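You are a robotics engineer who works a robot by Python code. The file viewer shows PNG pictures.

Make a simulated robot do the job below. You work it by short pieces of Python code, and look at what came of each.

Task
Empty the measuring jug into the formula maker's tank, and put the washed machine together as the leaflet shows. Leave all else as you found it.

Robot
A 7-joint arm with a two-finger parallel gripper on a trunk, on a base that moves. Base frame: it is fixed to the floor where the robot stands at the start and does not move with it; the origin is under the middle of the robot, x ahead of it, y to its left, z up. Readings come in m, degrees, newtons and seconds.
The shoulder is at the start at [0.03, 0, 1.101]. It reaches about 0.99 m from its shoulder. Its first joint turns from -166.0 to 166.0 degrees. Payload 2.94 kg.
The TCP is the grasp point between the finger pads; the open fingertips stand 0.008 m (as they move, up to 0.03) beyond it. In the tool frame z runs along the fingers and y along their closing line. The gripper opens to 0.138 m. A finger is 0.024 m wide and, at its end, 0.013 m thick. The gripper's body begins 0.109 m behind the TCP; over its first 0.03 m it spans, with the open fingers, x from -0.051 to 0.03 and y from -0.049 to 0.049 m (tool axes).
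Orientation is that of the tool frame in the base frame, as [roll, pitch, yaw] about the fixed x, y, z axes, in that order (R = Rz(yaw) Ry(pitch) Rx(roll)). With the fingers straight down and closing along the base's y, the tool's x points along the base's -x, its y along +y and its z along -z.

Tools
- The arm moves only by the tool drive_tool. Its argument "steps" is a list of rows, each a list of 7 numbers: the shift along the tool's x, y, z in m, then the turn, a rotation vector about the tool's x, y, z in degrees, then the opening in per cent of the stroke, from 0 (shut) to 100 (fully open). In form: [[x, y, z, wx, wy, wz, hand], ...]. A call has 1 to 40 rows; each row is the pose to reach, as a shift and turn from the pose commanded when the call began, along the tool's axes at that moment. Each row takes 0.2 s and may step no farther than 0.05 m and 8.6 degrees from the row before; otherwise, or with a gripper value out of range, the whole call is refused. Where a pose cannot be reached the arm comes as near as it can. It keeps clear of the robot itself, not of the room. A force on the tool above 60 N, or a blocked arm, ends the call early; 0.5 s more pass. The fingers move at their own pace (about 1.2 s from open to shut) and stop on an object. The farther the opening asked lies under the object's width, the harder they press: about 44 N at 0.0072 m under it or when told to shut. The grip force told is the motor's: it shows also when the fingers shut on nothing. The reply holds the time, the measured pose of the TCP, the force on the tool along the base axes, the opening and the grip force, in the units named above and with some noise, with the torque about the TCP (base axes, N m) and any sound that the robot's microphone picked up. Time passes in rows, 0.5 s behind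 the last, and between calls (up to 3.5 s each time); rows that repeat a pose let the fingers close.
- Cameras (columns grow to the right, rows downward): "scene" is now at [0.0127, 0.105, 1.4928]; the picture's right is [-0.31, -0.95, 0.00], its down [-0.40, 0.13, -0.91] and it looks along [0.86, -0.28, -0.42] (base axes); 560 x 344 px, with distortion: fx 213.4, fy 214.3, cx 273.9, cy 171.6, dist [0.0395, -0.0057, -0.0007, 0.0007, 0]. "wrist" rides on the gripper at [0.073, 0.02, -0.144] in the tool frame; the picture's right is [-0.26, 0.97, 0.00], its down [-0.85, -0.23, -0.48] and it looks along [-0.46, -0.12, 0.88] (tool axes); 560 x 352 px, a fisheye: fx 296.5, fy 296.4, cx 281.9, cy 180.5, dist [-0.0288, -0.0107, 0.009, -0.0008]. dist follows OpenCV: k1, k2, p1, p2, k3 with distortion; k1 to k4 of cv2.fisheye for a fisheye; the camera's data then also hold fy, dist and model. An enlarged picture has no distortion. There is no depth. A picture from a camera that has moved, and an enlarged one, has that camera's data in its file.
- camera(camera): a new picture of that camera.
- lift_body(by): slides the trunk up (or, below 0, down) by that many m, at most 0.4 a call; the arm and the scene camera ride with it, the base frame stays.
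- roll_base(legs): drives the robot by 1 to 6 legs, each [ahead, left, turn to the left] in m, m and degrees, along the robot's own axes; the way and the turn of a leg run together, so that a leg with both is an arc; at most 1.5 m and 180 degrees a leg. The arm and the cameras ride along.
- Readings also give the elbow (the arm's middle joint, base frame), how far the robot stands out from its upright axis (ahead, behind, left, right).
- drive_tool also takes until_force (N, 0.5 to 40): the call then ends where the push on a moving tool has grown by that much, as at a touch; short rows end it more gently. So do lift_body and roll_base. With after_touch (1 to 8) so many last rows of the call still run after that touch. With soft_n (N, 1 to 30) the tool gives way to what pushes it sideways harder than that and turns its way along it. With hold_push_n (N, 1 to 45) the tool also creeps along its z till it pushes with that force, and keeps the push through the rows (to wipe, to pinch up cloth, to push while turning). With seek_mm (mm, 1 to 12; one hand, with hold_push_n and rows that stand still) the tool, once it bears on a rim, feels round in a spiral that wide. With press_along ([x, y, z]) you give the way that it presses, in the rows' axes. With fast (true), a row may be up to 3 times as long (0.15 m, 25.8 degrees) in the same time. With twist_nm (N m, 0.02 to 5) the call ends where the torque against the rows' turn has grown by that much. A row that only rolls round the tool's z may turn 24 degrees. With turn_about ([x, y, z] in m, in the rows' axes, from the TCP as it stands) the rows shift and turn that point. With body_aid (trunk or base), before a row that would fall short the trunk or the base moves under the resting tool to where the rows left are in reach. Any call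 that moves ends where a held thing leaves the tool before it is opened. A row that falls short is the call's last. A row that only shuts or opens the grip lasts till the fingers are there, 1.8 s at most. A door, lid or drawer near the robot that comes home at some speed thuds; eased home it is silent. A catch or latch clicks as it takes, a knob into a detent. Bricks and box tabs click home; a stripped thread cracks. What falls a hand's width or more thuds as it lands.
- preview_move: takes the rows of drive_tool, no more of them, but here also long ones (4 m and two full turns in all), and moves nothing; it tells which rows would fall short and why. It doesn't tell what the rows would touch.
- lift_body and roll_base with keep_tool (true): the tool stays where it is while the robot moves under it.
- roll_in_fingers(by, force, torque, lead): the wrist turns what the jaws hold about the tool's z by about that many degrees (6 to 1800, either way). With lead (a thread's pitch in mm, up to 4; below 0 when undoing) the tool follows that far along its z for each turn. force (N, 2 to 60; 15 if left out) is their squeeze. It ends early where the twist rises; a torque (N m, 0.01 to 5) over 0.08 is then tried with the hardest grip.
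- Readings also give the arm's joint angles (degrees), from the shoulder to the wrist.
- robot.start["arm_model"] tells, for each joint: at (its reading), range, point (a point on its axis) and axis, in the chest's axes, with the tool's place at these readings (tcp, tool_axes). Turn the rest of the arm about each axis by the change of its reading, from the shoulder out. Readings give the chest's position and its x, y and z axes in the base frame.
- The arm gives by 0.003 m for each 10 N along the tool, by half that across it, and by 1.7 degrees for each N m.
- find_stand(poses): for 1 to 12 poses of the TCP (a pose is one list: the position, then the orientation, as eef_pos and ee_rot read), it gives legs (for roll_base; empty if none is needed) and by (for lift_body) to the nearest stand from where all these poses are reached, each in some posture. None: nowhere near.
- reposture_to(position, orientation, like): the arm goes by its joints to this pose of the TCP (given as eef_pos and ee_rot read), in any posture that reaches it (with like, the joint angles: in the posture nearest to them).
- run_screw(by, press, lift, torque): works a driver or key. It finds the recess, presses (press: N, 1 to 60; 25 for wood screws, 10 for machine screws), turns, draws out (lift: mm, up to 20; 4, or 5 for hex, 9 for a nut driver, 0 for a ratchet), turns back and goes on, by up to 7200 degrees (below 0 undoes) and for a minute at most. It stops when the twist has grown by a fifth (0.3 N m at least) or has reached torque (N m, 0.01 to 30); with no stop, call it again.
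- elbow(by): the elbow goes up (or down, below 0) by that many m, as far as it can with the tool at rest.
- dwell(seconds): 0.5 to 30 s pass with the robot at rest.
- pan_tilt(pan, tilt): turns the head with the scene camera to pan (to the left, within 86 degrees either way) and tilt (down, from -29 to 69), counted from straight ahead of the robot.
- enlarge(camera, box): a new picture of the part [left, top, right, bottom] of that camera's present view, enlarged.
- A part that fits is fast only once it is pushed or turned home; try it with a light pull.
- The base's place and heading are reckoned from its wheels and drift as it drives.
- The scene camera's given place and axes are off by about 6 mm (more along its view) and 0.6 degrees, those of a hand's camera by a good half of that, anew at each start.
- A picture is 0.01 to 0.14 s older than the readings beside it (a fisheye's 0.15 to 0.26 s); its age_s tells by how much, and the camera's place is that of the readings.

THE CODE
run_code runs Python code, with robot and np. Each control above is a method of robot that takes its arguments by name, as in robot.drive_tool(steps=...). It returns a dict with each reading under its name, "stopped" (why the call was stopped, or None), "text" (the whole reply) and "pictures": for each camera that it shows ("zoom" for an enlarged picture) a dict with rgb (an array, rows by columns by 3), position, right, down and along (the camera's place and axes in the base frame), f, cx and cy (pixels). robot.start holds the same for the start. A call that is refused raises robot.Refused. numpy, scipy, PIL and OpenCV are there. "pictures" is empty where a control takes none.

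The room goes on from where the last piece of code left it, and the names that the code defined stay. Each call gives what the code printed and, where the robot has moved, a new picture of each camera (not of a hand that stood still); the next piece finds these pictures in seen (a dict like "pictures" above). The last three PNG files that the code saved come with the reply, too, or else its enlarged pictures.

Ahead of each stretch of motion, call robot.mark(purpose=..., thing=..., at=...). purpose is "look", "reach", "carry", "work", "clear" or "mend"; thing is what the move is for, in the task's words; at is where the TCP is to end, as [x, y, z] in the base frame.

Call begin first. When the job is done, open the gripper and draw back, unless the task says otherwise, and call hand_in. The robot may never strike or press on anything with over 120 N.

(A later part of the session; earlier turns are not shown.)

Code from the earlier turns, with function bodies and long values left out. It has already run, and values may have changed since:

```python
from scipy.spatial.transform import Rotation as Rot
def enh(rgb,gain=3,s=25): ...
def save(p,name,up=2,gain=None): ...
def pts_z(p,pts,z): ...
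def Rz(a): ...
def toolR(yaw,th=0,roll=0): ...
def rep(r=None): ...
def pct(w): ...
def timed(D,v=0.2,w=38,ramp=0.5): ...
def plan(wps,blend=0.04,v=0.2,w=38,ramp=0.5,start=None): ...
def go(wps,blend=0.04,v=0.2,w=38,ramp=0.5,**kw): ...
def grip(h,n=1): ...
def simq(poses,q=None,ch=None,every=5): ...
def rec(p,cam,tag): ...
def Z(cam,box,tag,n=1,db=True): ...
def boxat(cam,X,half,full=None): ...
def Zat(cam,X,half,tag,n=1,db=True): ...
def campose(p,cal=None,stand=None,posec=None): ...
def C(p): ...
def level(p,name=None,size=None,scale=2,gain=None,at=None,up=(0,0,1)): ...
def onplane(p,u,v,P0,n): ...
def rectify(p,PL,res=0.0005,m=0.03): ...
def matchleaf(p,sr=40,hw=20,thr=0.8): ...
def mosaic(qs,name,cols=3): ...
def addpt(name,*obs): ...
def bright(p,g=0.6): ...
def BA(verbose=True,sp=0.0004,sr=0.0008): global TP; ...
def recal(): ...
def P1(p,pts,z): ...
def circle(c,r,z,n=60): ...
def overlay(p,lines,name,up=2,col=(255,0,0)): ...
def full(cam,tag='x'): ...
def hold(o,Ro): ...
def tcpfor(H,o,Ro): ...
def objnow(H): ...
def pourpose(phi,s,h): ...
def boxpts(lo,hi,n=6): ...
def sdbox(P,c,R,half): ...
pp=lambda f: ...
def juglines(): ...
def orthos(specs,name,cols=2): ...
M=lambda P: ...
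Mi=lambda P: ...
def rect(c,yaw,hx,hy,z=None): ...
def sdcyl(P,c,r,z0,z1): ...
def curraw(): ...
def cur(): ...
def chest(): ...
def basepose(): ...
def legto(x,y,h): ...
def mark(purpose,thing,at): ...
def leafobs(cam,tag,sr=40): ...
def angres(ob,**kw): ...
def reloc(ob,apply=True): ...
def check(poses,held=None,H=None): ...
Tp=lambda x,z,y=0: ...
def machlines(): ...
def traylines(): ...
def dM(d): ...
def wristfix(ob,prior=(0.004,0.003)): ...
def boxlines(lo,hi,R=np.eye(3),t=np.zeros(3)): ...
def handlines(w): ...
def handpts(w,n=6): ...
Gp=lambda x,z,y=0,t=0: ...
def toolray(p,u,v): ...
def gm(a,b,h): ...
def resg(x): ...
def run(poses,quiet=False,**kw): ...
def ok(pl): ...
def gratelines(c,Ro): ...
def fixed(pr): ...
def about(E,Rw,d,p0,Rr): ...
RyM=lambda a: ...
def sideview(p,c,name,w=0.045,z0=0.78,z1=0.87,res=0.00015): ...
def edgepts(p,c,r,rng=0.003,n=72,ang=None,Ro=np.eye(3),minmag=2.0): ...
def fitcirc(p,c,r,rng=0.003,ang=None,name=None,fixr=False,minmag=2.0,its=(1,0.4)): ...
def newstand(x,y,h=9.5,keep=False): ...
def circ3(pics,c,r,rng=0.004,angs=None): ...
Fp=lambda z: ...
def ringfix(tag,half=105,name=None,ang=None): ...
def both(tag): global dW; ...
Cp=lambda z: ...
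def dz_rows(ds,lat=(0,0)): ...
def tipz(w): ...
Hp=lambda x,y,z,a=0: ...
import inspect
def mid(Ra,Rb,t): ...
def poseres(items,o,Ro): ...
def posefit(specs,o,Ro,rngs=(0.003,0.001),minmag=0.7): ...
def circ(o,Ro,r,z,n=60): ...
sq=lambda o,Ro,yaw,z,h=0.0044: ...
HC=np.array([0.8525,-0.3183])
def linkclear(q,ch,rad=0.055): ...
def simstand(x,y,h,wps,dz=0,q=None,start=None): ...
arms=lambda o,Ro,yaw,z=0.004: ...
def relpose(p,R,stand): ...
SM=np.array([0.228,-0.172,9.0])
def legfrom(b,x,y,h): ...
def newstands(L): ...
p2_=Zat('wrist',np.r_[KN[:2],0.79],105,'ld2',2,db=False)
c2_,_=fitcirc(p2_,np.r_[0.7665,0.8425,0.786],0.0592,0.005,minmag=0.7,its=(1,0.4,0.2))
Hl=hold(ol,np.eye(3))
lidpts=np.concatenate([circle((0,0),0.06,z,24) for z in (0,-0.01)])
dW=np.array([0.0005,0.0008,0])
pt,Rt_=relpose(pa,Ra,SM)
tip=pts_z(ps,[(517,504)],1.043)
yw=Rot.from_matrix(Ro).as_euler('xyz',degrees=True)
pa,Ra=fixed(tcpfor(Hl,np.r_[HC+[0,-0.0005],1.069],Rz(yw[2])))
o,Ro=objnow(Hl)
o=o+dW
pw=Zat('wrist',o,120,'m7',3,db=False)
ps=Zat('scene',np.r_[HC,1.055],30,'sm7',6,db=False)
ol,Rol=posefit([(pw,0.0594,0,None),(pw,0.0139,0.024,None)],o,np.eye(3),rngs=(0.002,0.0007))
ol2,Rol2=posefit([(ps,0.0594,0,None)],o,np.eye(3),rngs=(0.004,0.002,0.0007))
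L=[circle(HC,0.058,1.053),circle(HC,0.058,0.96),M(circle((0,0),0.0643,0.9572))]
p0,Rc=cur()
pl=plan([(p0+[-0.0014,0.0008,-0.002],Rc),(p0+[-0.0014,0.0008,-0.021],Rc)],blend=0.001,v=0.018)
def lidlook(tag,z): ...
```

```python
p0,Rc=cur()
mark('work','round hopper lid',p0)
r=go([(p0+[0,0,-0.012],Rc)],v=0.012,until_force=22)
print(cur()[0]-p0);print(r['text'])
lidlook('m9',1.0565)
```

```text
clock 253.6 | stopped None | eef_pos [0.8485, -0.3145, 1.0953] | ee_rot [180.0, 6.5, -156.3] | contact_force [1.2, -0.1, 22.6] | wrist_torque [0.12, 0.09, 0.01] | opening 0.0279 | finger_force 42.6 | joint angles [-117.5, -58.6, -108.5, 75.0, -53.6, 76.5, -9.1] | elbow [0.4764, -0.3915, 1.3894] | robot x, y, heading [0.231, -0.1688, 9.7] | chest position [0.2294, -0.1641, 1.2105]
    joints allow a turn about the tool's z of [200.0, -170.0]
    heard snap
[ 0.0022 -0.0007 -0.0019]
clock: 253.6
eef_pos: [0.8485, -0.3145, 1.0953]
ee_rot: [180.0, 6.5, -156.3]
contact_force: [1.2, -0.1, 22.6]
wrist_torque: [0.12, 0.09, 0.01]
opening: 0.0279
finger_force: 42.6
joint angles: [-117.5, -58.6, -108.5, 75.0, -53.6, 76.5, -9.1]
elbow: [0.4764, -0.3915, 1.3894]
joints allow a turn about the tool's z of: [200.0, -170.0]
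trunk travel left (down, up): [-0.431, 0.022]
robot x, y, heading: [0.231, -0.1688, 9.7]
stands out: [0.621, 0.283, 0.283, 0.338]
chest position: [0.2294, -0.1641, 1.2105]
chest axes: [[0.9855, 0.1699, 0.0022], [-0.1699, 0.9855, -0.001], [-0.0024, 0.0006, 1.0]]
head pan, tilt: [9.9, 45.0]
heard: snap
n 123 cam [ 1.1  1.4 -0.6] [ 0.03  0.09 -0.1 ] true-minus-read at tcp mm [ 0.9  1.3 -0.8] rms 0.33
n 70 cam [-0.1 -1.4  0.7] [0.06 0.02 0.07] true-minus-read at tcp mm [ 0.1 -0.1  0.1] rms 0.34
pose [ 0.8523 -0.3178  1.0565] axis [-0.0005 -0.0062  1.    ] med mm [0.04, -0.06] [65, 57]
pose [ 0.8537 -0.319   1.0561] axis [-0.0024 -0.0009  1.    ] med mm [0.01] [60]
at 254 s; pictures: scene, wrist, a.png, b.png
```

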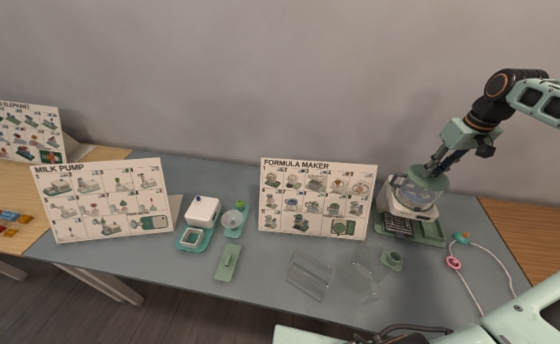

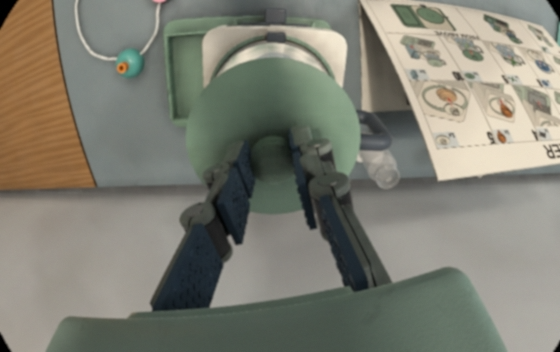

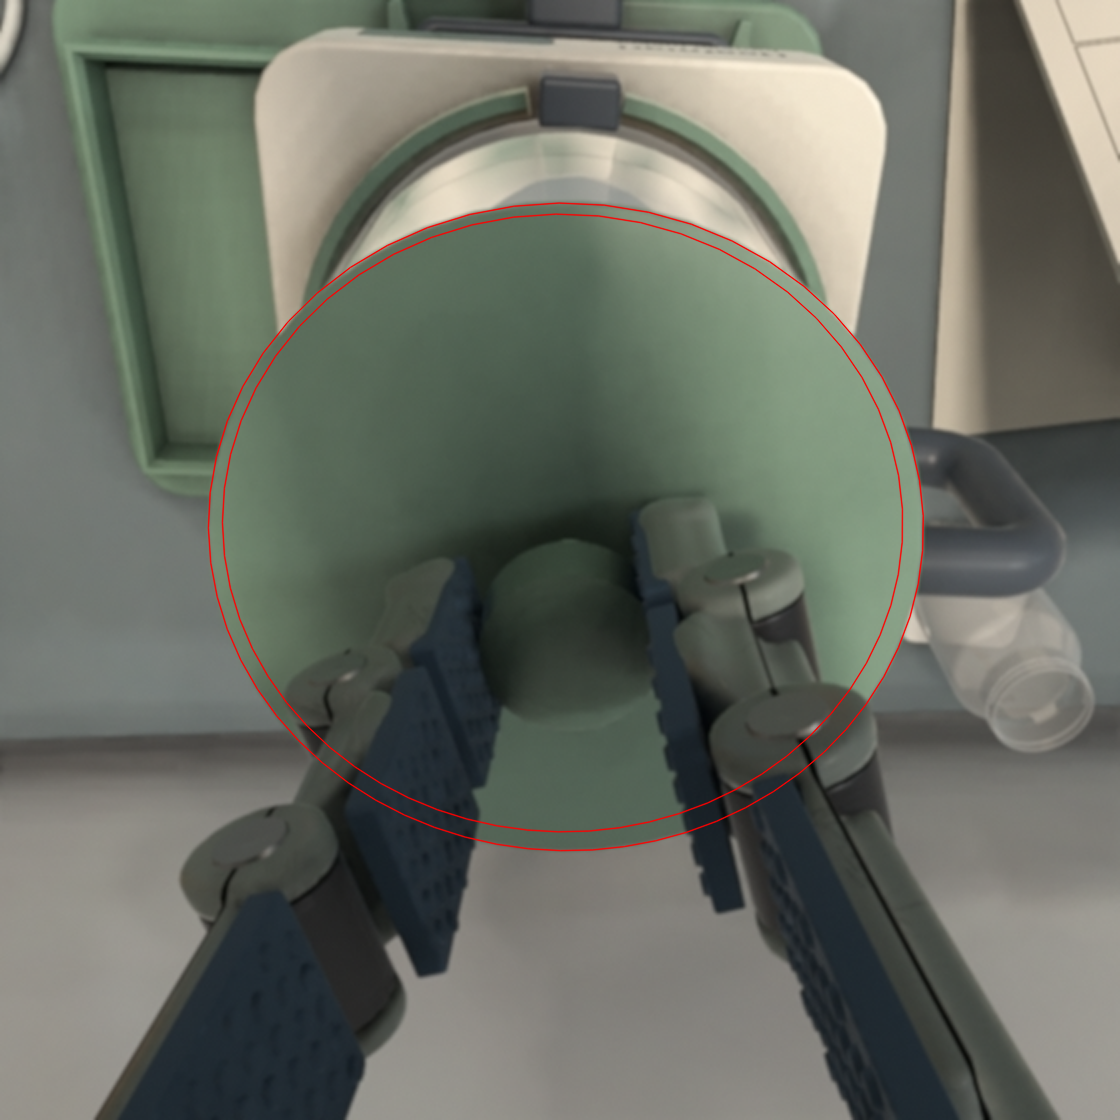

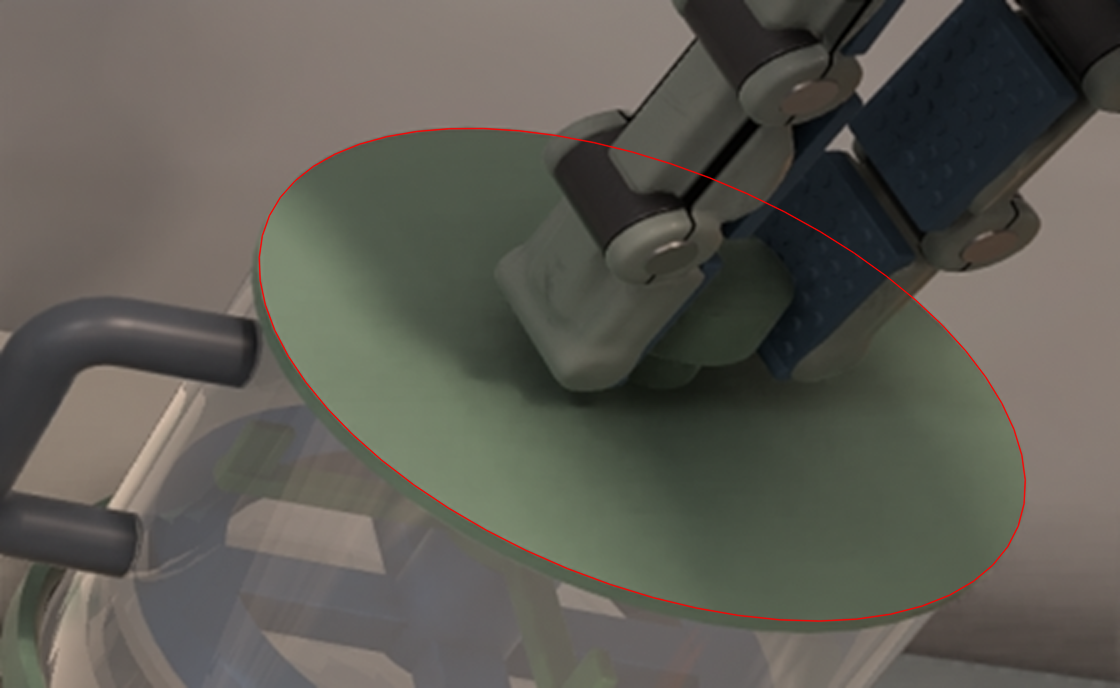

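```python
TK=np.array([0.489,-0.034]);SK=M([0.0147,-0.1203,0])[:2];print(SK)
pt_=Zat('scene',np.r_[TK,0.86],36,'sm9',8,db=False)
def tanklines(c,yaw,z0,h=0.151,a=0.065,b=0.028): return [rect([c[0],c[1],z0],yaw,a,b),rect([c[0],c[1],z0+h],yaw,a,b)]
q=dict(pt_);q['rgb']=enh(pt_['rgb'],3) ;save(q,'a.png');overlay(q,tanklines(TK,79,0.78),'b.png')
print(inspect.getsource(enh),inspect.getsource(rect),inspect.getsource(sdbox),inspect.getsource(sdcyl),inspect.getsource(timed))
st0=(cur()[0]+[0,0,0.05],cur()[1])
for s in [(0.235,-0.27,10),(0.235,-0.27,18),(0.225,-0.25,18)]:
    print(s);simstand(*s,[(np.r_[TK,1.05],toolR(79),pct(.08)),(np.r_[TK,0.938],None),(np.r_[TK,1.11],None),(np.r_[0.7,-0.43,1.10],toolR(10)),(np.r_[SK,1.0],toolR(5.8)),(np.r_[SK,0.953],None)],start=st0)
```

```text
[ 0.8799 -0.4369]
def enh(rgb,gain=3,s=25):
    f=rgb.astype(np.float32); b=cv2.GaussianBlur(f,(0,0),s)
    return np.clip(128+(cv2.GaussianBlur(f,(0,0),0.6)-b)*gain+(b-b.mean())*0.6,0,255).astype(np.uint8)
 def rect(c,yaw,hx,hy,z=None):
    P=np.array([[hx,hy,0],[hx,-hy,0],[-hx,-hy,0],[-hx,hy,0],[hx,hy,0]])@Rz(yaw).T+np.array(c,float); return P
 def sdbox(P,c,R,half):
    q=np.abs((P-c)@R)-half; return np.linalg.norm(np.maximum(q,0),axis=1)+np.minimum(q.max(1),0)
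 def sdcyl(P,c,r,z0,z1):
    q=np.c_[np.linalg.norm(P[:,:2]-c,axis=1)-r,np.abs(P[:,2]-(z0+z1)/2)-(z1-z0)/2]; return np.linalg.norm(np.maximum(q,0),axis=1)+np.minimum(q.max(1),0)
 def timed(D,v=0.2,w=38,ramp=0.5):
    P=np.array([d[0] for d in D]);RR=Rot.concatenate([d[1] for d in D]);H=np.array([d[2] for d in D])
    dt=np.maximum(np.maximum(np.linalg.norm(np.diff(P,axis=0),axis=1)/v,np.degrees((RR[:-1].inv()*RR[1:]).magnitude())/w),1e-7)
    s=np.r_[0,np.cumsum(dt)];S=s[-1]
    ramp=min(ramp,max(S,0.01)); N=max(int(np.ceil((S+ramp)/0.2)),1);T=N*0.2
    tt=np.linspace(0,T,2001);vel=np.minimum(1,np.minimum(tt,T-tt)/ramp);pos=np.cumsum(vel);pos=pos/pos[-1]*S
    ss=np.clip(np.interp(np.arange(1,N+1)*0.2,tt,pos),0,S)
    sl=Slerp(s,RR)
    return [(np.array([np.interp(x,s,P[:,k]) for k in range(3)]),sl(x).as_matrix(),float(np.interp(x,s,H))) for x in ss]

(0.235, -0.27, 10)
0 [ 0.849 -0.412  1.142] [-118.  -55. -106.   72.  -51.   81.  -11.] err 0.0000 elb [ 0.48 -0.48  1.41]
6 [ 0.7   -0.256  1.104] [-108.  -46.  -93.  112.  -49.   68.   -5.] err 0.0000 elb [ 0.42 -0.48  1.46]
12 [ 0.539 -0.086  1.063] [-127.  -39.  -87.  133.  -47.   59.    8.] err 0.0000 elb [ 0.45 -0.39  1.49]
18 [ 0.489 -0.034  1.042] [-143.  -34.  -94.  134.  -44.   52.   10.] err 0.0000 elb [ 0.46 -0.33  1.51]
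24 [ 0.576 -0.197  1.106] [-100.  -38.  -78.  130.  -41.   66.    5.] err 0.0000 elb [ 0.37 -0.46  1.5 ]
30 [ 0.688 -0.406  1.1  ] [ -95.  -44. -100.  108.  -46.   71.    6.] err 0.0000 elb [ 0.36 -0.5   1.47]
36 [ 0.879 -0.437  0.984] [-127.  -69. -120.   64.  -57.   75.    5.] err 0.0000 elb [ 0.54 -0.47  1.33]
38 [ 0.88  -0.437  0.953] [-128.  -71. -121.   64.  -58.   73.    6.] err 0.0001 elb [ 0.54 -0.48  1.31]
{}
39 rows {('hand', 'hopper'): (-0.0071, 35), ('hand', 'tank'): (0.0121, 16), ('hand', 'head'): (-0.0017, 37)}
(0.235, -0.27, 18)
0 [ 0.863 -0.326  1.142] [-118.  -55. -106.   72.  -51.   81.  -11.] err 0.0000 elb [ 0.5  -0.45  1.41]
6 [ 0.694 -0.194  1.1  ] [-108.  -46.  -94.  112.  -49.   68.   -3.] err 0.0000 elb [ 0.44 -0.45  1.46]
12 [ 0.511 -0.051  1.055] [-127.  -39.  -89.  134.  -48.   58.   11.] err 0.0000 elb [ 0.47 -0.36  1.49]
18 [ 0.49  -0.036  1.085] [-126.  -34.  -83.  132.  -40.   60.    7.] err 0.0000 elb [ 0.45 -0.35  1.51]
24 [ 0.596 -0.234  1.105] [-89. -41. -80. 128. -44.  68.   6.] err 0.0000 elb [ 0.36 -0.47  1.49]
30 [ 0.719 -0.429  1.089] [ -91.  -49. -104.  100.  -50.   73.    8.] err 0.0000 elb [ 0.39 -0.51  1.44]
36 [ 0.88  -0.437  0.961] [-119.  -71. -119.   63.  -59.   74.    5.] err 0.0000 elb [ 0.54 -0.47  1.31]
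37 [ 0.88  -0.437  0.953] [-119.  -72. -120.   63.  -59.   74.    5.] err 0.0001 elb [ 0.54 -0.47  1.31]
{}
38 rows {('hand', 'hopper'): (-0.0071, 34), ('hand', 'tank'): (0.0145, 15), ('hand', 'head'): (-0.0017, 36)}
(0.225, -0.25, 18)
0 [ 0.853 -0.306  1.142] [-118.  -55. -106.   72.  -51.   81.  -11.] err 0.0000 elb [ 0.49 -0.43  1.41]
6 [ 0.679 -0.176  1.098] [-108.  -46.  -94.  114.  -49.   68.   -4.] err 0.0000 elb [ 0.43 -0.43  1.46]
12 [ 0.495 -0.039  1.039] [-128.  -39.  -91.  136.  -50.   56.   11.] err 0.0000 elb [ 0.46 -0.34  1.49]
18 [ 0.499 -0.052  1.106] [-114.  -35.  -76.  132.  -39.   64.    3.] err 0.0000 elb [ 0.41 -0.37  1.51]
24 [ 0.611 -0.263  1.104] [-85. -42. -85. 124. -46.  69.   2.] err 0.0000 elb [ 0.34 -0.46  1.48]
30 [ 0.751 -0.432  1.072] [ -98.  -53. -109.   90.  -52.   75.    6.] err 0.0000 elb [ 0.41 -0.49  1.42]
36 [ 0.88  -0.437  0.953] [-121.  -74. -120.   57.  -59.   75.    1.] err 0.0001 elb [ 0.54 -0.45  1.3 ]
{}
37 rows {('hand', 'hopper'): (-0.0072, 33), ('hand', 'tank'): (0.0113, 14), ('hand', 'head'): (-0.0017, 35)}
at 254 s; pictures: a.png, b.png
```

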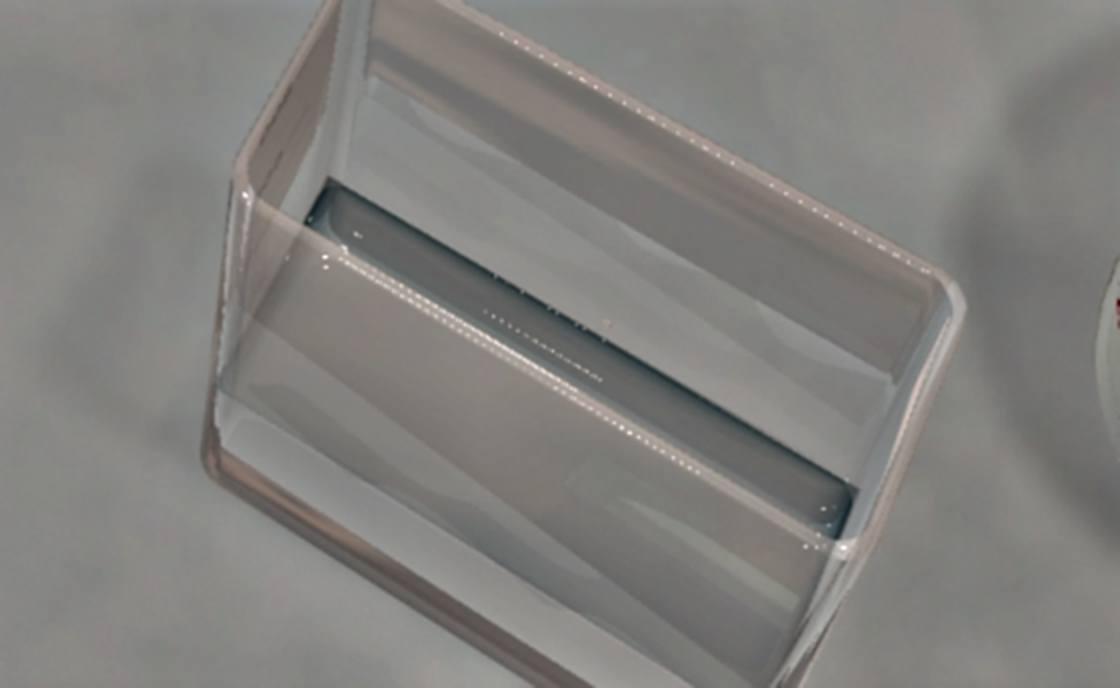

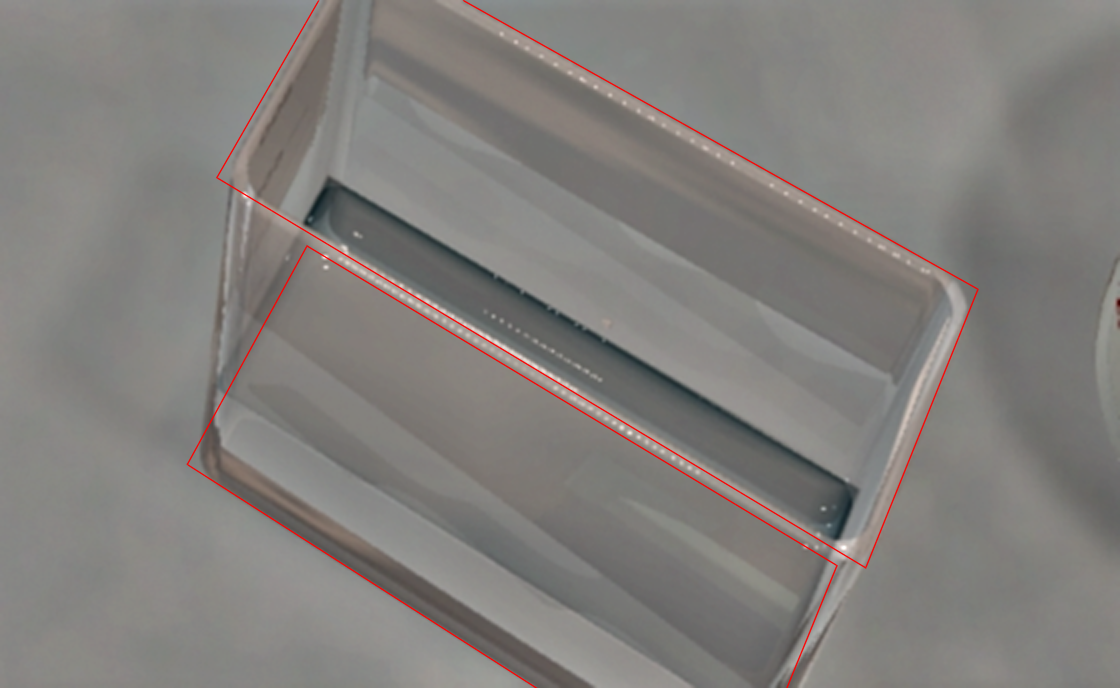

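```python
p1,Rc=cur()
top=p1+[-0.03,0.02,0.06]
mark('clear','round hopper lid',top)
r=grip(pct(0.04))
r=go([(p1+[-0.003,0,0.04],Rc),(top,toolR(28,4),pct(0.05))],v=0.14,blend=0.02)
both('m10')
ps=Zat('scene',np.r_[HC,1.03],32,'sm10',6,db=False);save(ps,'a.png')
ol2,Rol2=posefit([(ps,0.06,0,None)],np.r_[HC,1.056],np.eye(3),rngs=(0.002,0.0007))
assert cur()[0][2]>1.135
mark('reach','tank',np.r_[TK,0.94])
r=newstand(0.238,-0.275,12)
reloc(leafobs('scene','s_t0'));print(basepose())
both('t0')
pws=Zat('wrist',np.r_[SK,0.81],70,'t0',3,db=False);overlay(pws,machlines(),'b.png')
pss=Zat('scene',np.r_[SK,0.84],40,'st0',5,db=False);overlay(pss,machlines(),'c.png')
```

```text
clock 255.1 | stopped None | eef_pos [0.8479, -0.3155, 1.0948] | ee_rot [179.9, 6.1, -156.4] | contact_force [-0.4, -1.2, 0.1] | wrist_torque [0.01, -0.02, 0.01] | opening 0.0404 | finger_force 0.0 | joint angles [-117.6, -58.5, -108.5, 75.0, -53.5, 76.8, -9.1] | elbow [0.4757, -0.3857, 1.3877] | robot x, y, heading [0.231, -0.1688, 9.7] | chest position [0.2325, -0.1643, 1.2117]
    mean force [-0.59, -0.44, 0.17]
    joints allow a turn about the tool's z of [200.0, -170.0]
clock 256.7 | stopped None | eef_pos [0.8193, -0.2948, 1.1456] | ee_rot [-179.9, 4.0, -152.0] | contact_force [-0.2, 0.3, 0.4] | wrist_torque [0.01, -0.01, 0.0] | opening 0.0486 | finger_force 0.1 | joint angles [-115.8, -53.3, -104.5, 77.6, -50.4, 82.2, -11.1] | elbow [0.459, -0.3778, 1.4183] | robot x, y, heading [0.231, -0.1688, 9.7] | chest position [0.2324, -0.1643, 1.2117]
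    joints allow a turn about the tool's z of [200.0, -170.0]
n 138 cam [ 1.3  0.3 -1.8] [ 0.07  0.12 -0.3 ] true-minus-read at tcp mm [ 1.  0. -2.] rms 0.32
n 69 cam [-0.4 -1.1  0. ] [ 0.06 -0.02  0.05] true-minus-read at tcp mm [ 0.  -0.2 -0. ] rms 0.33
pose [ 0.8521 -0.3184  1.0572] axis [ 0.0001 -0.002   1.    ] med mm [0.0] [66]
clock 258.3 | stopped None | eef_pos [0.8291, -0.3667, 1.1445] | ee_rot [180.0, 4.0, -149.8] | contact_force [-0.2, -0.1, 0.5] | wrist_torque [-0.04, -0.01, 0.01] | opening 0.0486 | finger_force 0.0 | joint angles [-115.7, -53.3, -104.5, 77.7, -50.4, 82.1, -11.1] | elbow [0.4736, -0.4672, 1.4229] | robot x, y, heading [0.239, -0.2587, 12.0] | chest position [0.2379, -0.2596, 1.2105]
n 76 stand [ 0.0002 -0.0085  0.0646] rms mm 0.34 shift at machine [ 0.0005 -0.0076]
[ 0.2395 -0.2669 12.0646]
n 122 cam [ 0.2 -1.6 -0.8] [0.1  0.02 0.03] true-minus-read at tcp mm [ 0.1 -1.3 -0.8] rms 0.33
n 77 cam [-0.7 -1.8 -0.6] [ 0.1  -0.06  0.07] true-minus-read at tcp mm [ 0.  -0.4 -0.4] rms 0.33
at 258 s; pictures: scene, wrist, a.png, b.png, c.png
```

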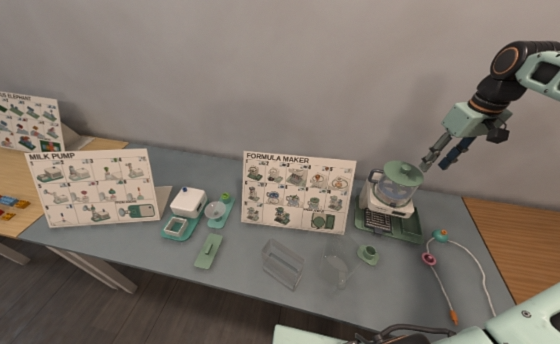

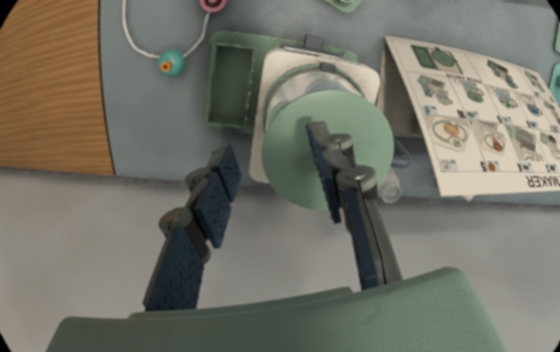

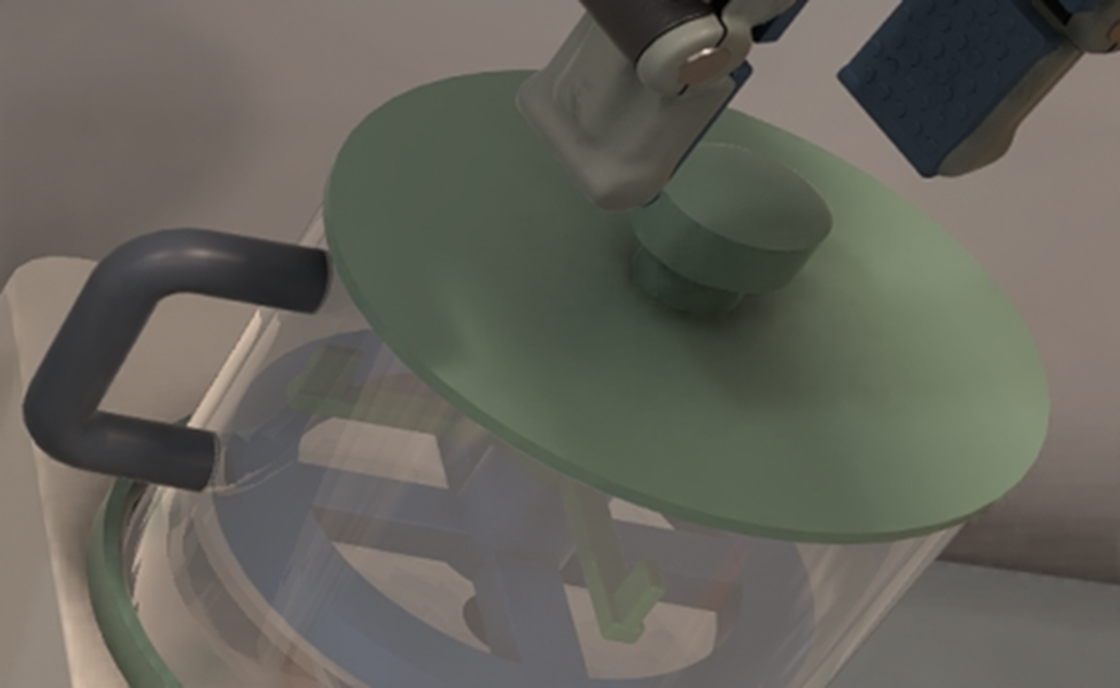

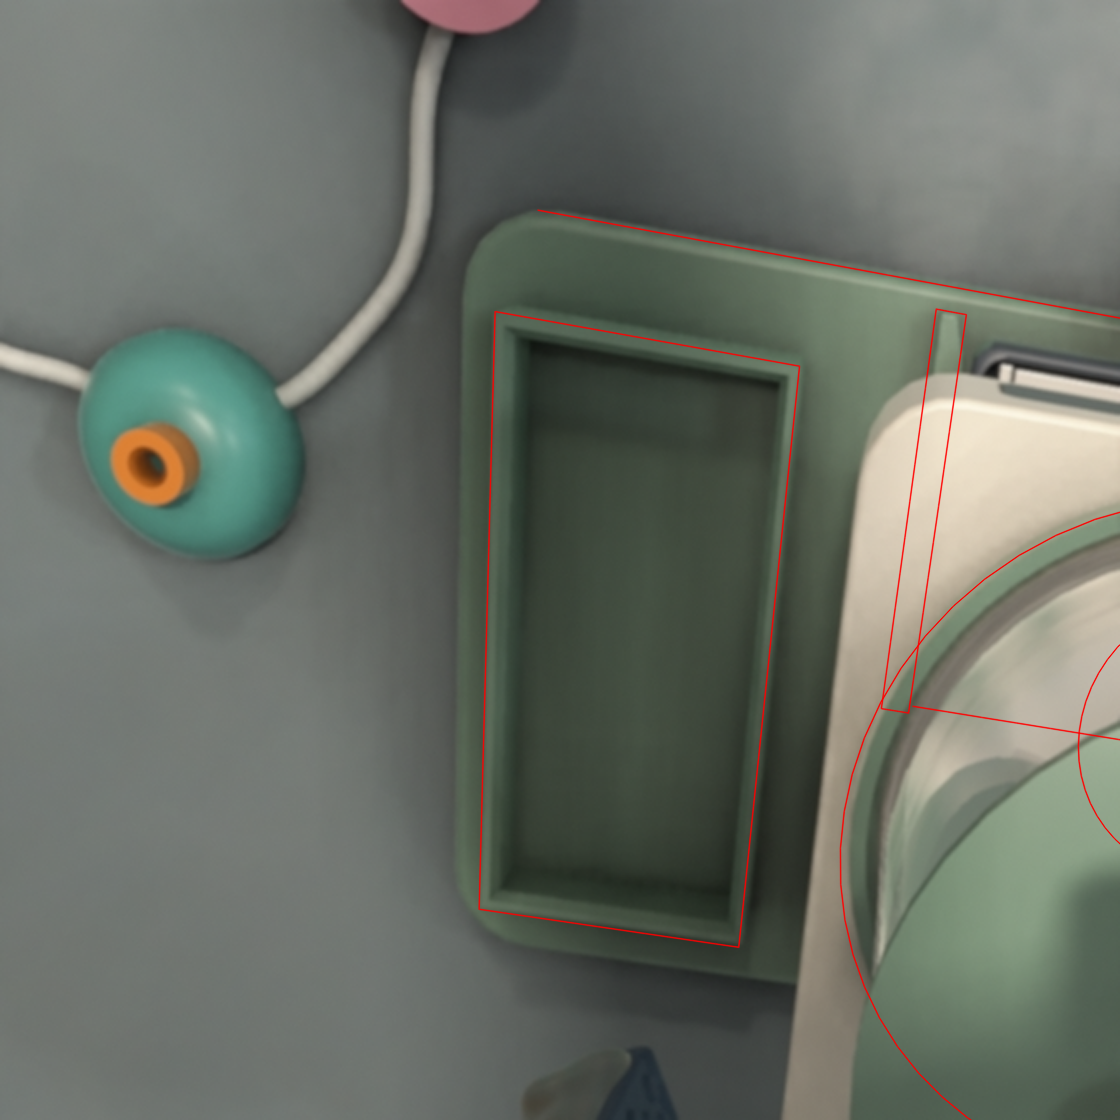

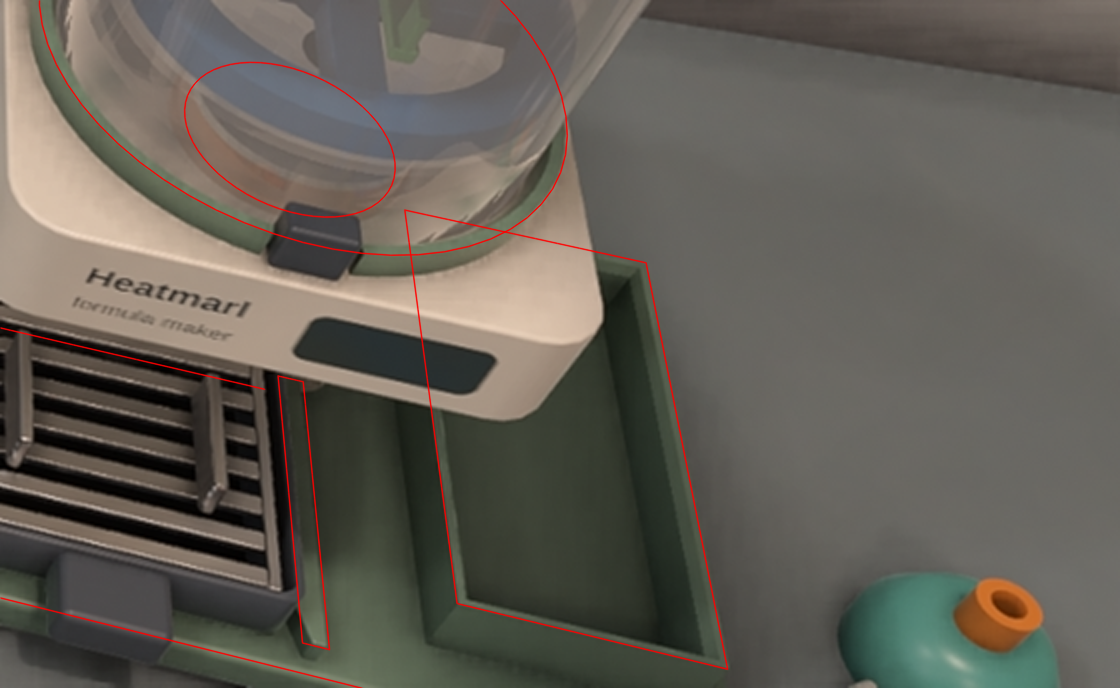

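```python
pt_=Zat('scene',np.r_[TK,0.87],44,'st0',8,db=False);q=dict(pt_);q['rgb']=enh(pt_['rgb'],3);overlay(q,tanklines(TK,79,0.78,a=0.064),'b.png')
Rk=toolR(79)
p0,Rc=cur()
wps=[(np.r_[TK+[0.035,-0.04],1.07],mid(Rc,Rk,0.9),pct(0.078)),(np.r_[TK,1.02],Rk,pct(0.082)),(np.r_[TK,0.985],Rk,pct(0.082))]
pl=plan(wps+[(np.r_[TK,0.936],Rk)],blend=0.05);check(pl)
if ok(pl):
    r=run(plan(wps,blend=0.05))
    both('t1')
    pw=Zat('wrist',np.r_[TK,0.92],150,'t1',4,db=False);q=dict(pw);q['rgb']=enh(pw['rgb'],2.5);overlay(q,tanklines(TK,79,0.78,a=0.064),'a.png');print(cur()[0])
```

```text
18 rows {('hand', 'hopper'): (0.0451, 3), ('hand', 'tank'): (0.012, 16)}
wrist dist 0.317..0.589 every row is in reach
clock 261.9 | stopped None | eef_pos [0.4868, -0.0287, 0.9846] | ee_rot [179.7, -0.1, -101.0] | contact_force [-0.1, 0.3, 0.0] | wrist_torque [0.03, 0.01, 0.01] | opening 0.0816 | finger_force 0.1 | joint angles [-149.0, -40.3, -104.6, 137.7, -57.5, 47.6, 19.9] | elbow [0.5039, -0.2976, 1.4797] | robot x, y, heading [0.239, -0.259, 12.0] | chest position [0.2369, -0.2603, 1.2097]
    joints allow a turn about the tool's z of [170.0, -210.0]
n 63 cam [-0.  -0.4  1.9] [-0.06 -0.    0.09] true-minus-read at tcp mm [-0.1 -0.5  1.8] rms 0.37
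n 36 cam [-0.6  0.4 -0.1] [-0.02 -0.04  0.01] true-minus-read at tcp mm [-0.2  0.2  0. ] rms 0.21
[ 0.487  -0.0367  0.9846]
at 262 s; pictures: scene, wrist, b.png, a.png
```

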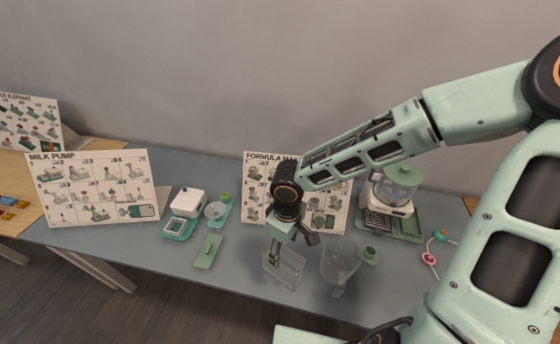

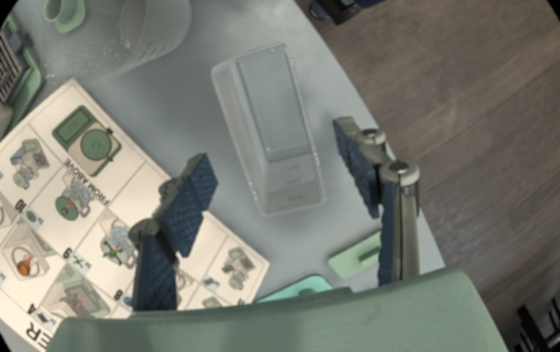

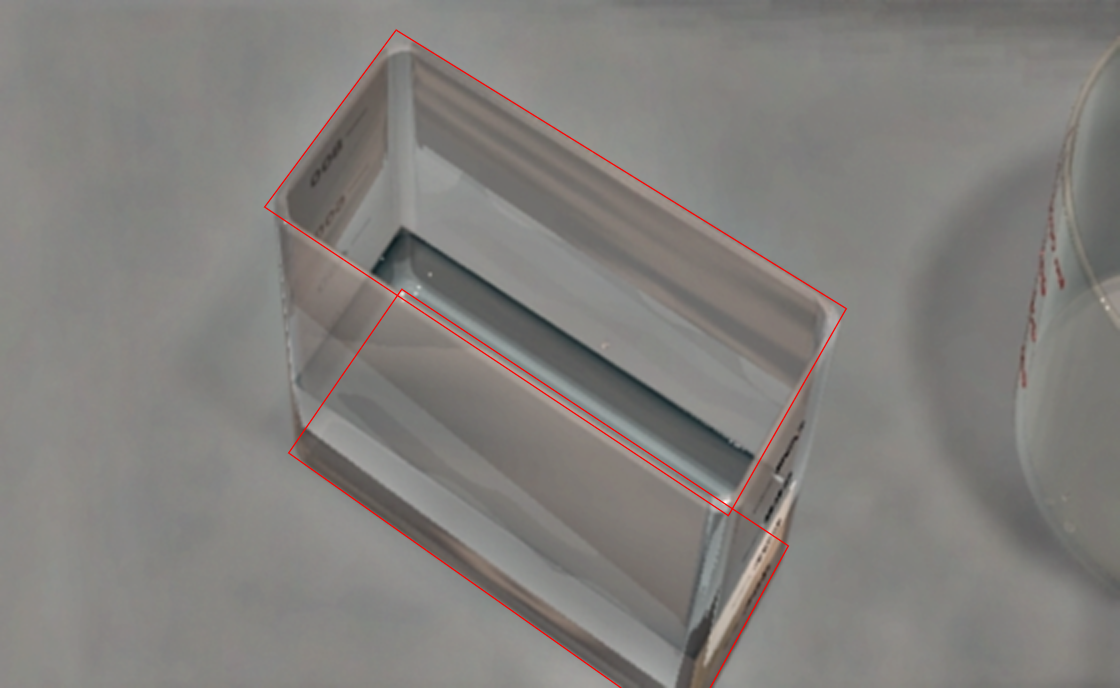

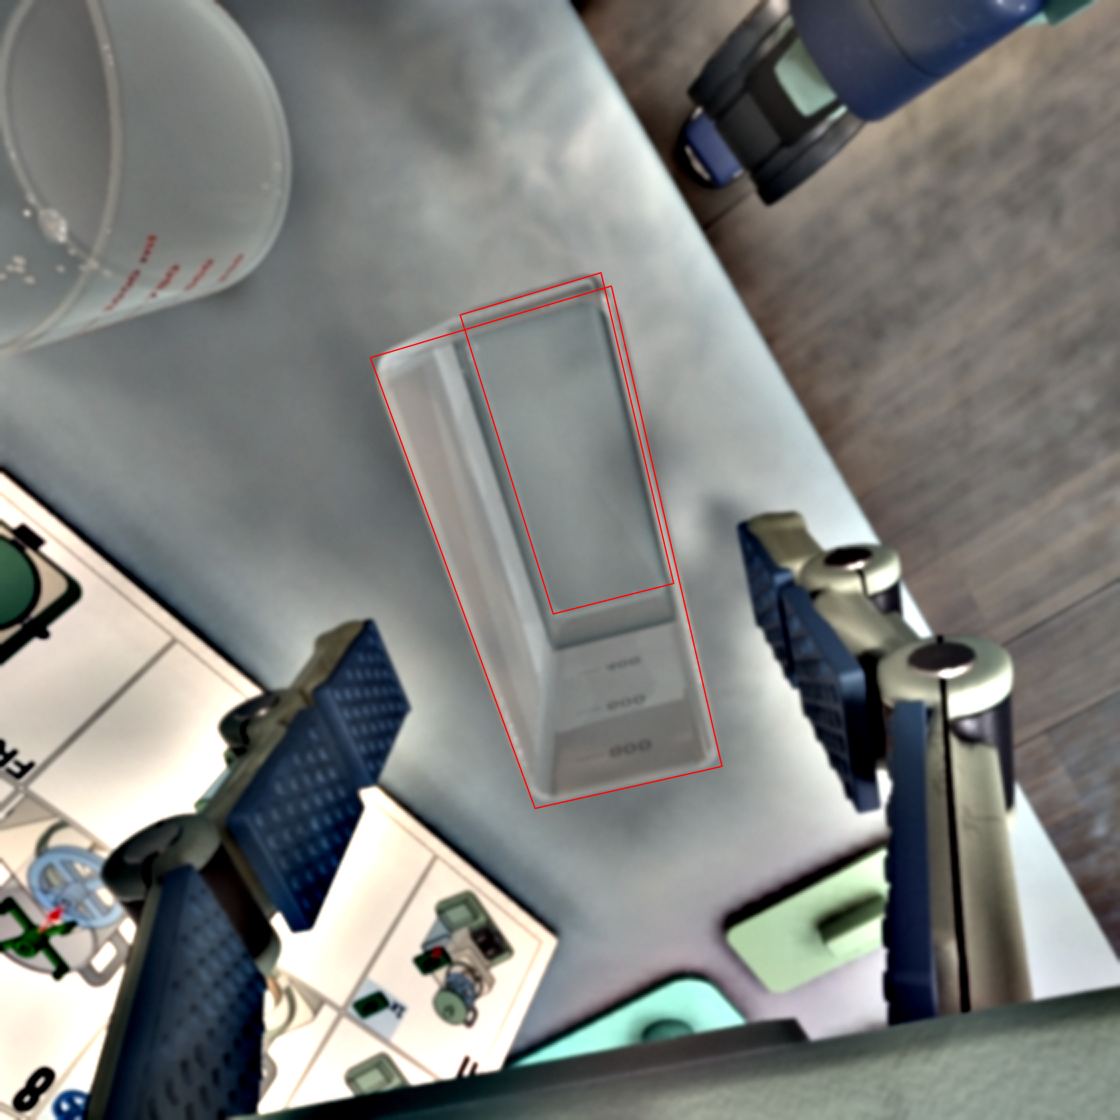

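```python
pw=Zat('wrist',np.r_[TK+[0,-0.012],0.93],100,'t1',6,db=False);TW1=pw
def Tf(c,yaw): return lambda P:P@Rz(yaw).T+np.r_[c[:2],0]
def en(p,g=3,s=25):
    q=dict(p);q['rgb']=enh(p['rgb'],g,s);return q
orthos([(en(pw),0.930,(-0.08,0.08),(-0.045,0.045),0.00016,0.01,Tf(TK,79)),(en(pt_),0.930,(-0.08,0.08),(-0.045,0.045),0.00016,0.01,Tf(TK,79))],'a.png')
pj=Zat('scene',[0.577,-0.198,0.83],32,'st1',6,db=False);save(pj,'b.png',gain=2.5)
TL1=Zat('scene',[0.459,0.245,0.79],24,'st1',6,db=False);save(TL1,'c.png')
TL2=Zat('wrist',[0.459,0.245,0.79],36,'t1',4,db=False)
```

```text
at 262 s; pictures: a.png, b.png, c.png
```

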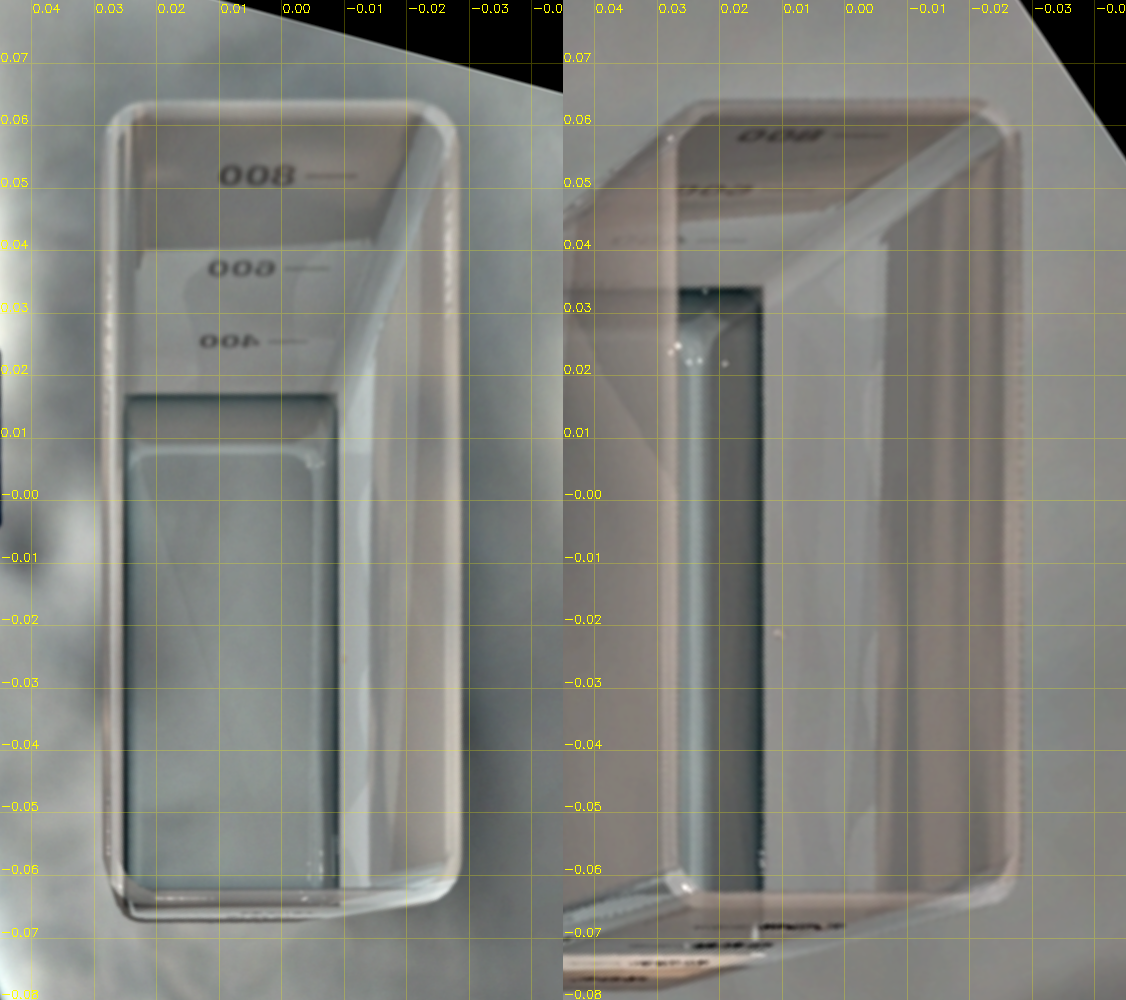

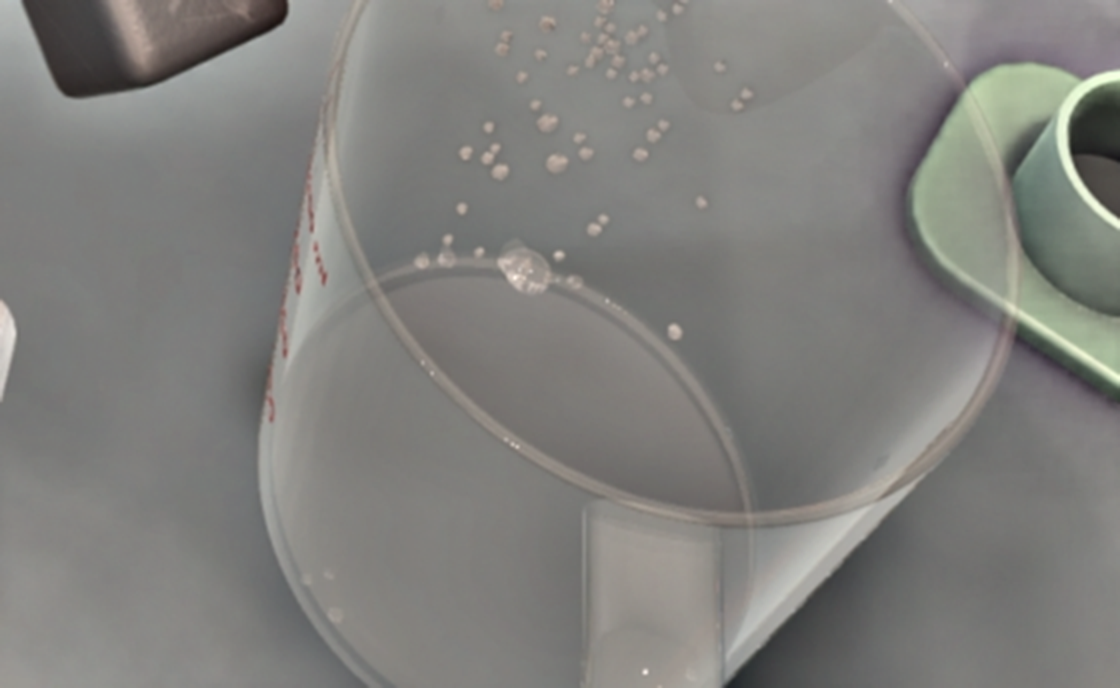

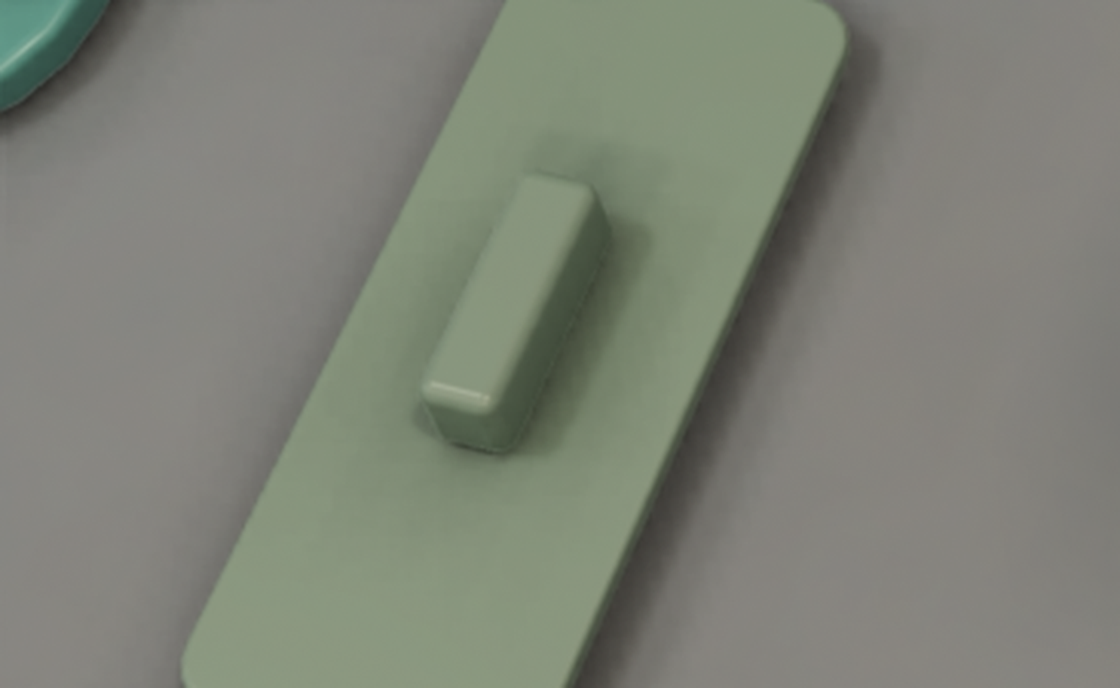

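```python
Gk=np.r_[TK+[0,-0.0003],0.9305-0.021+tipz(0.057)];print(Gk)
mark('reach','tank',Gk)
pl=plan([(Gk-dW+[0,0,0.02],Rk,pct(0.078)),(Gk-dW,Rk,pct(0.071))],v=0.07,blend=0.01)
r=run(pl)
print(cur()[0]+dW-Gk)
if np.linalg.norm(r['contact_force'])<3: r=grip(pct(0.049))
both('t2')
pw=Zat('wrist',np.r_[TK+[0,-0.012],0.93],135,'t2',5,db=False);TW2=pw
psx=Zat('scene',np.r_[TK,0.87],44,'st2',8,db=False)
orthos([(en(pw),0.9305,(-0.08,0.08),(-0.045,0.045),0.00016,0.01,Tf(TK,79)),(en(psx),0.9305,(-0.08,0.08),(-0.045,0.045),0.00016,0.01,Tf(TK,79))],'a.png')
overlay(en(psx),tanklines(TK,79,0.78,h=0.1505,a=0.0643,b=0.0285),'b.png');print(cur())
```

```text
[ 0.489  -0.0343  0.938 ]
clock 263.5 | stopped None | eef_pos [0.4926, -0.0242, 0.9365] | ee_rot [-179.8, -0.2, -101.0] | contact_force [-0.9, 0.0, 0.0] | wrist_torque [-0.01, -0.01, 0.0] | opening 0.0718 | finger_force 0.0 | joint angles [-157.4, -45.7, -115.2, 137.4, -69.0, 44.1, 28.4] | elbow [0.5348, -0.274, 1.4513] | robot x, y, heading [0.239, -0.259, 12.0] | chest position [0.237, -0.2603, 1.21]
    joints allow a turn about the tool's z of [150.0, -210.0]
[0.0037 0.0016 0.0003]
clock 264.5 | stopped None | eef_pos [0.4923, -0.0242, 0.9366] | ee_rot [-179.8, -0.2, -100.9] | contact_force [-0.7, -0.4, 0.1] | wrist_torque [0.02, 0.05, 0.0] | opening 0.0581 | finger_force 38.3 | joint angles [-157.4, -45.7, -115.2, 137.4, -69.0, 44.0, 28.3] | elbow [0.5348, -0.274, 1.4513] | robot x, y, heading [0.239, -0.259, 12.0] | chest position [0.2368, -0.2602, 1.21]
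    mean force [-0.22, 0.14, 0.29]
    joints allow a turn about the tool's z of [150.0, -210.0]
n 58 cam [ 1.2 -0.8  0.5] [0.09 0.02 0.  ] true-minus-read at tcp mm [ 1.2 -0.6  0.6] rms 0.29
n 40 cam [-0.7 -1.1 -0.3] [ 0.08 -0.05  0.03] true-minus-read at tcp mm [-0.3 -0.1  0.1] rms 0.24
(array([ 0.4925, -0.0322,  0.9366]), array([[-0.188 , -0.9822,  0.0028],
       [-0.9822,  0.188 , -0.0041],
       [ 0.0035, -0.0035, -1.    ]]))
at 265 s; pictures: scene, wrist, a.png, b.png
```

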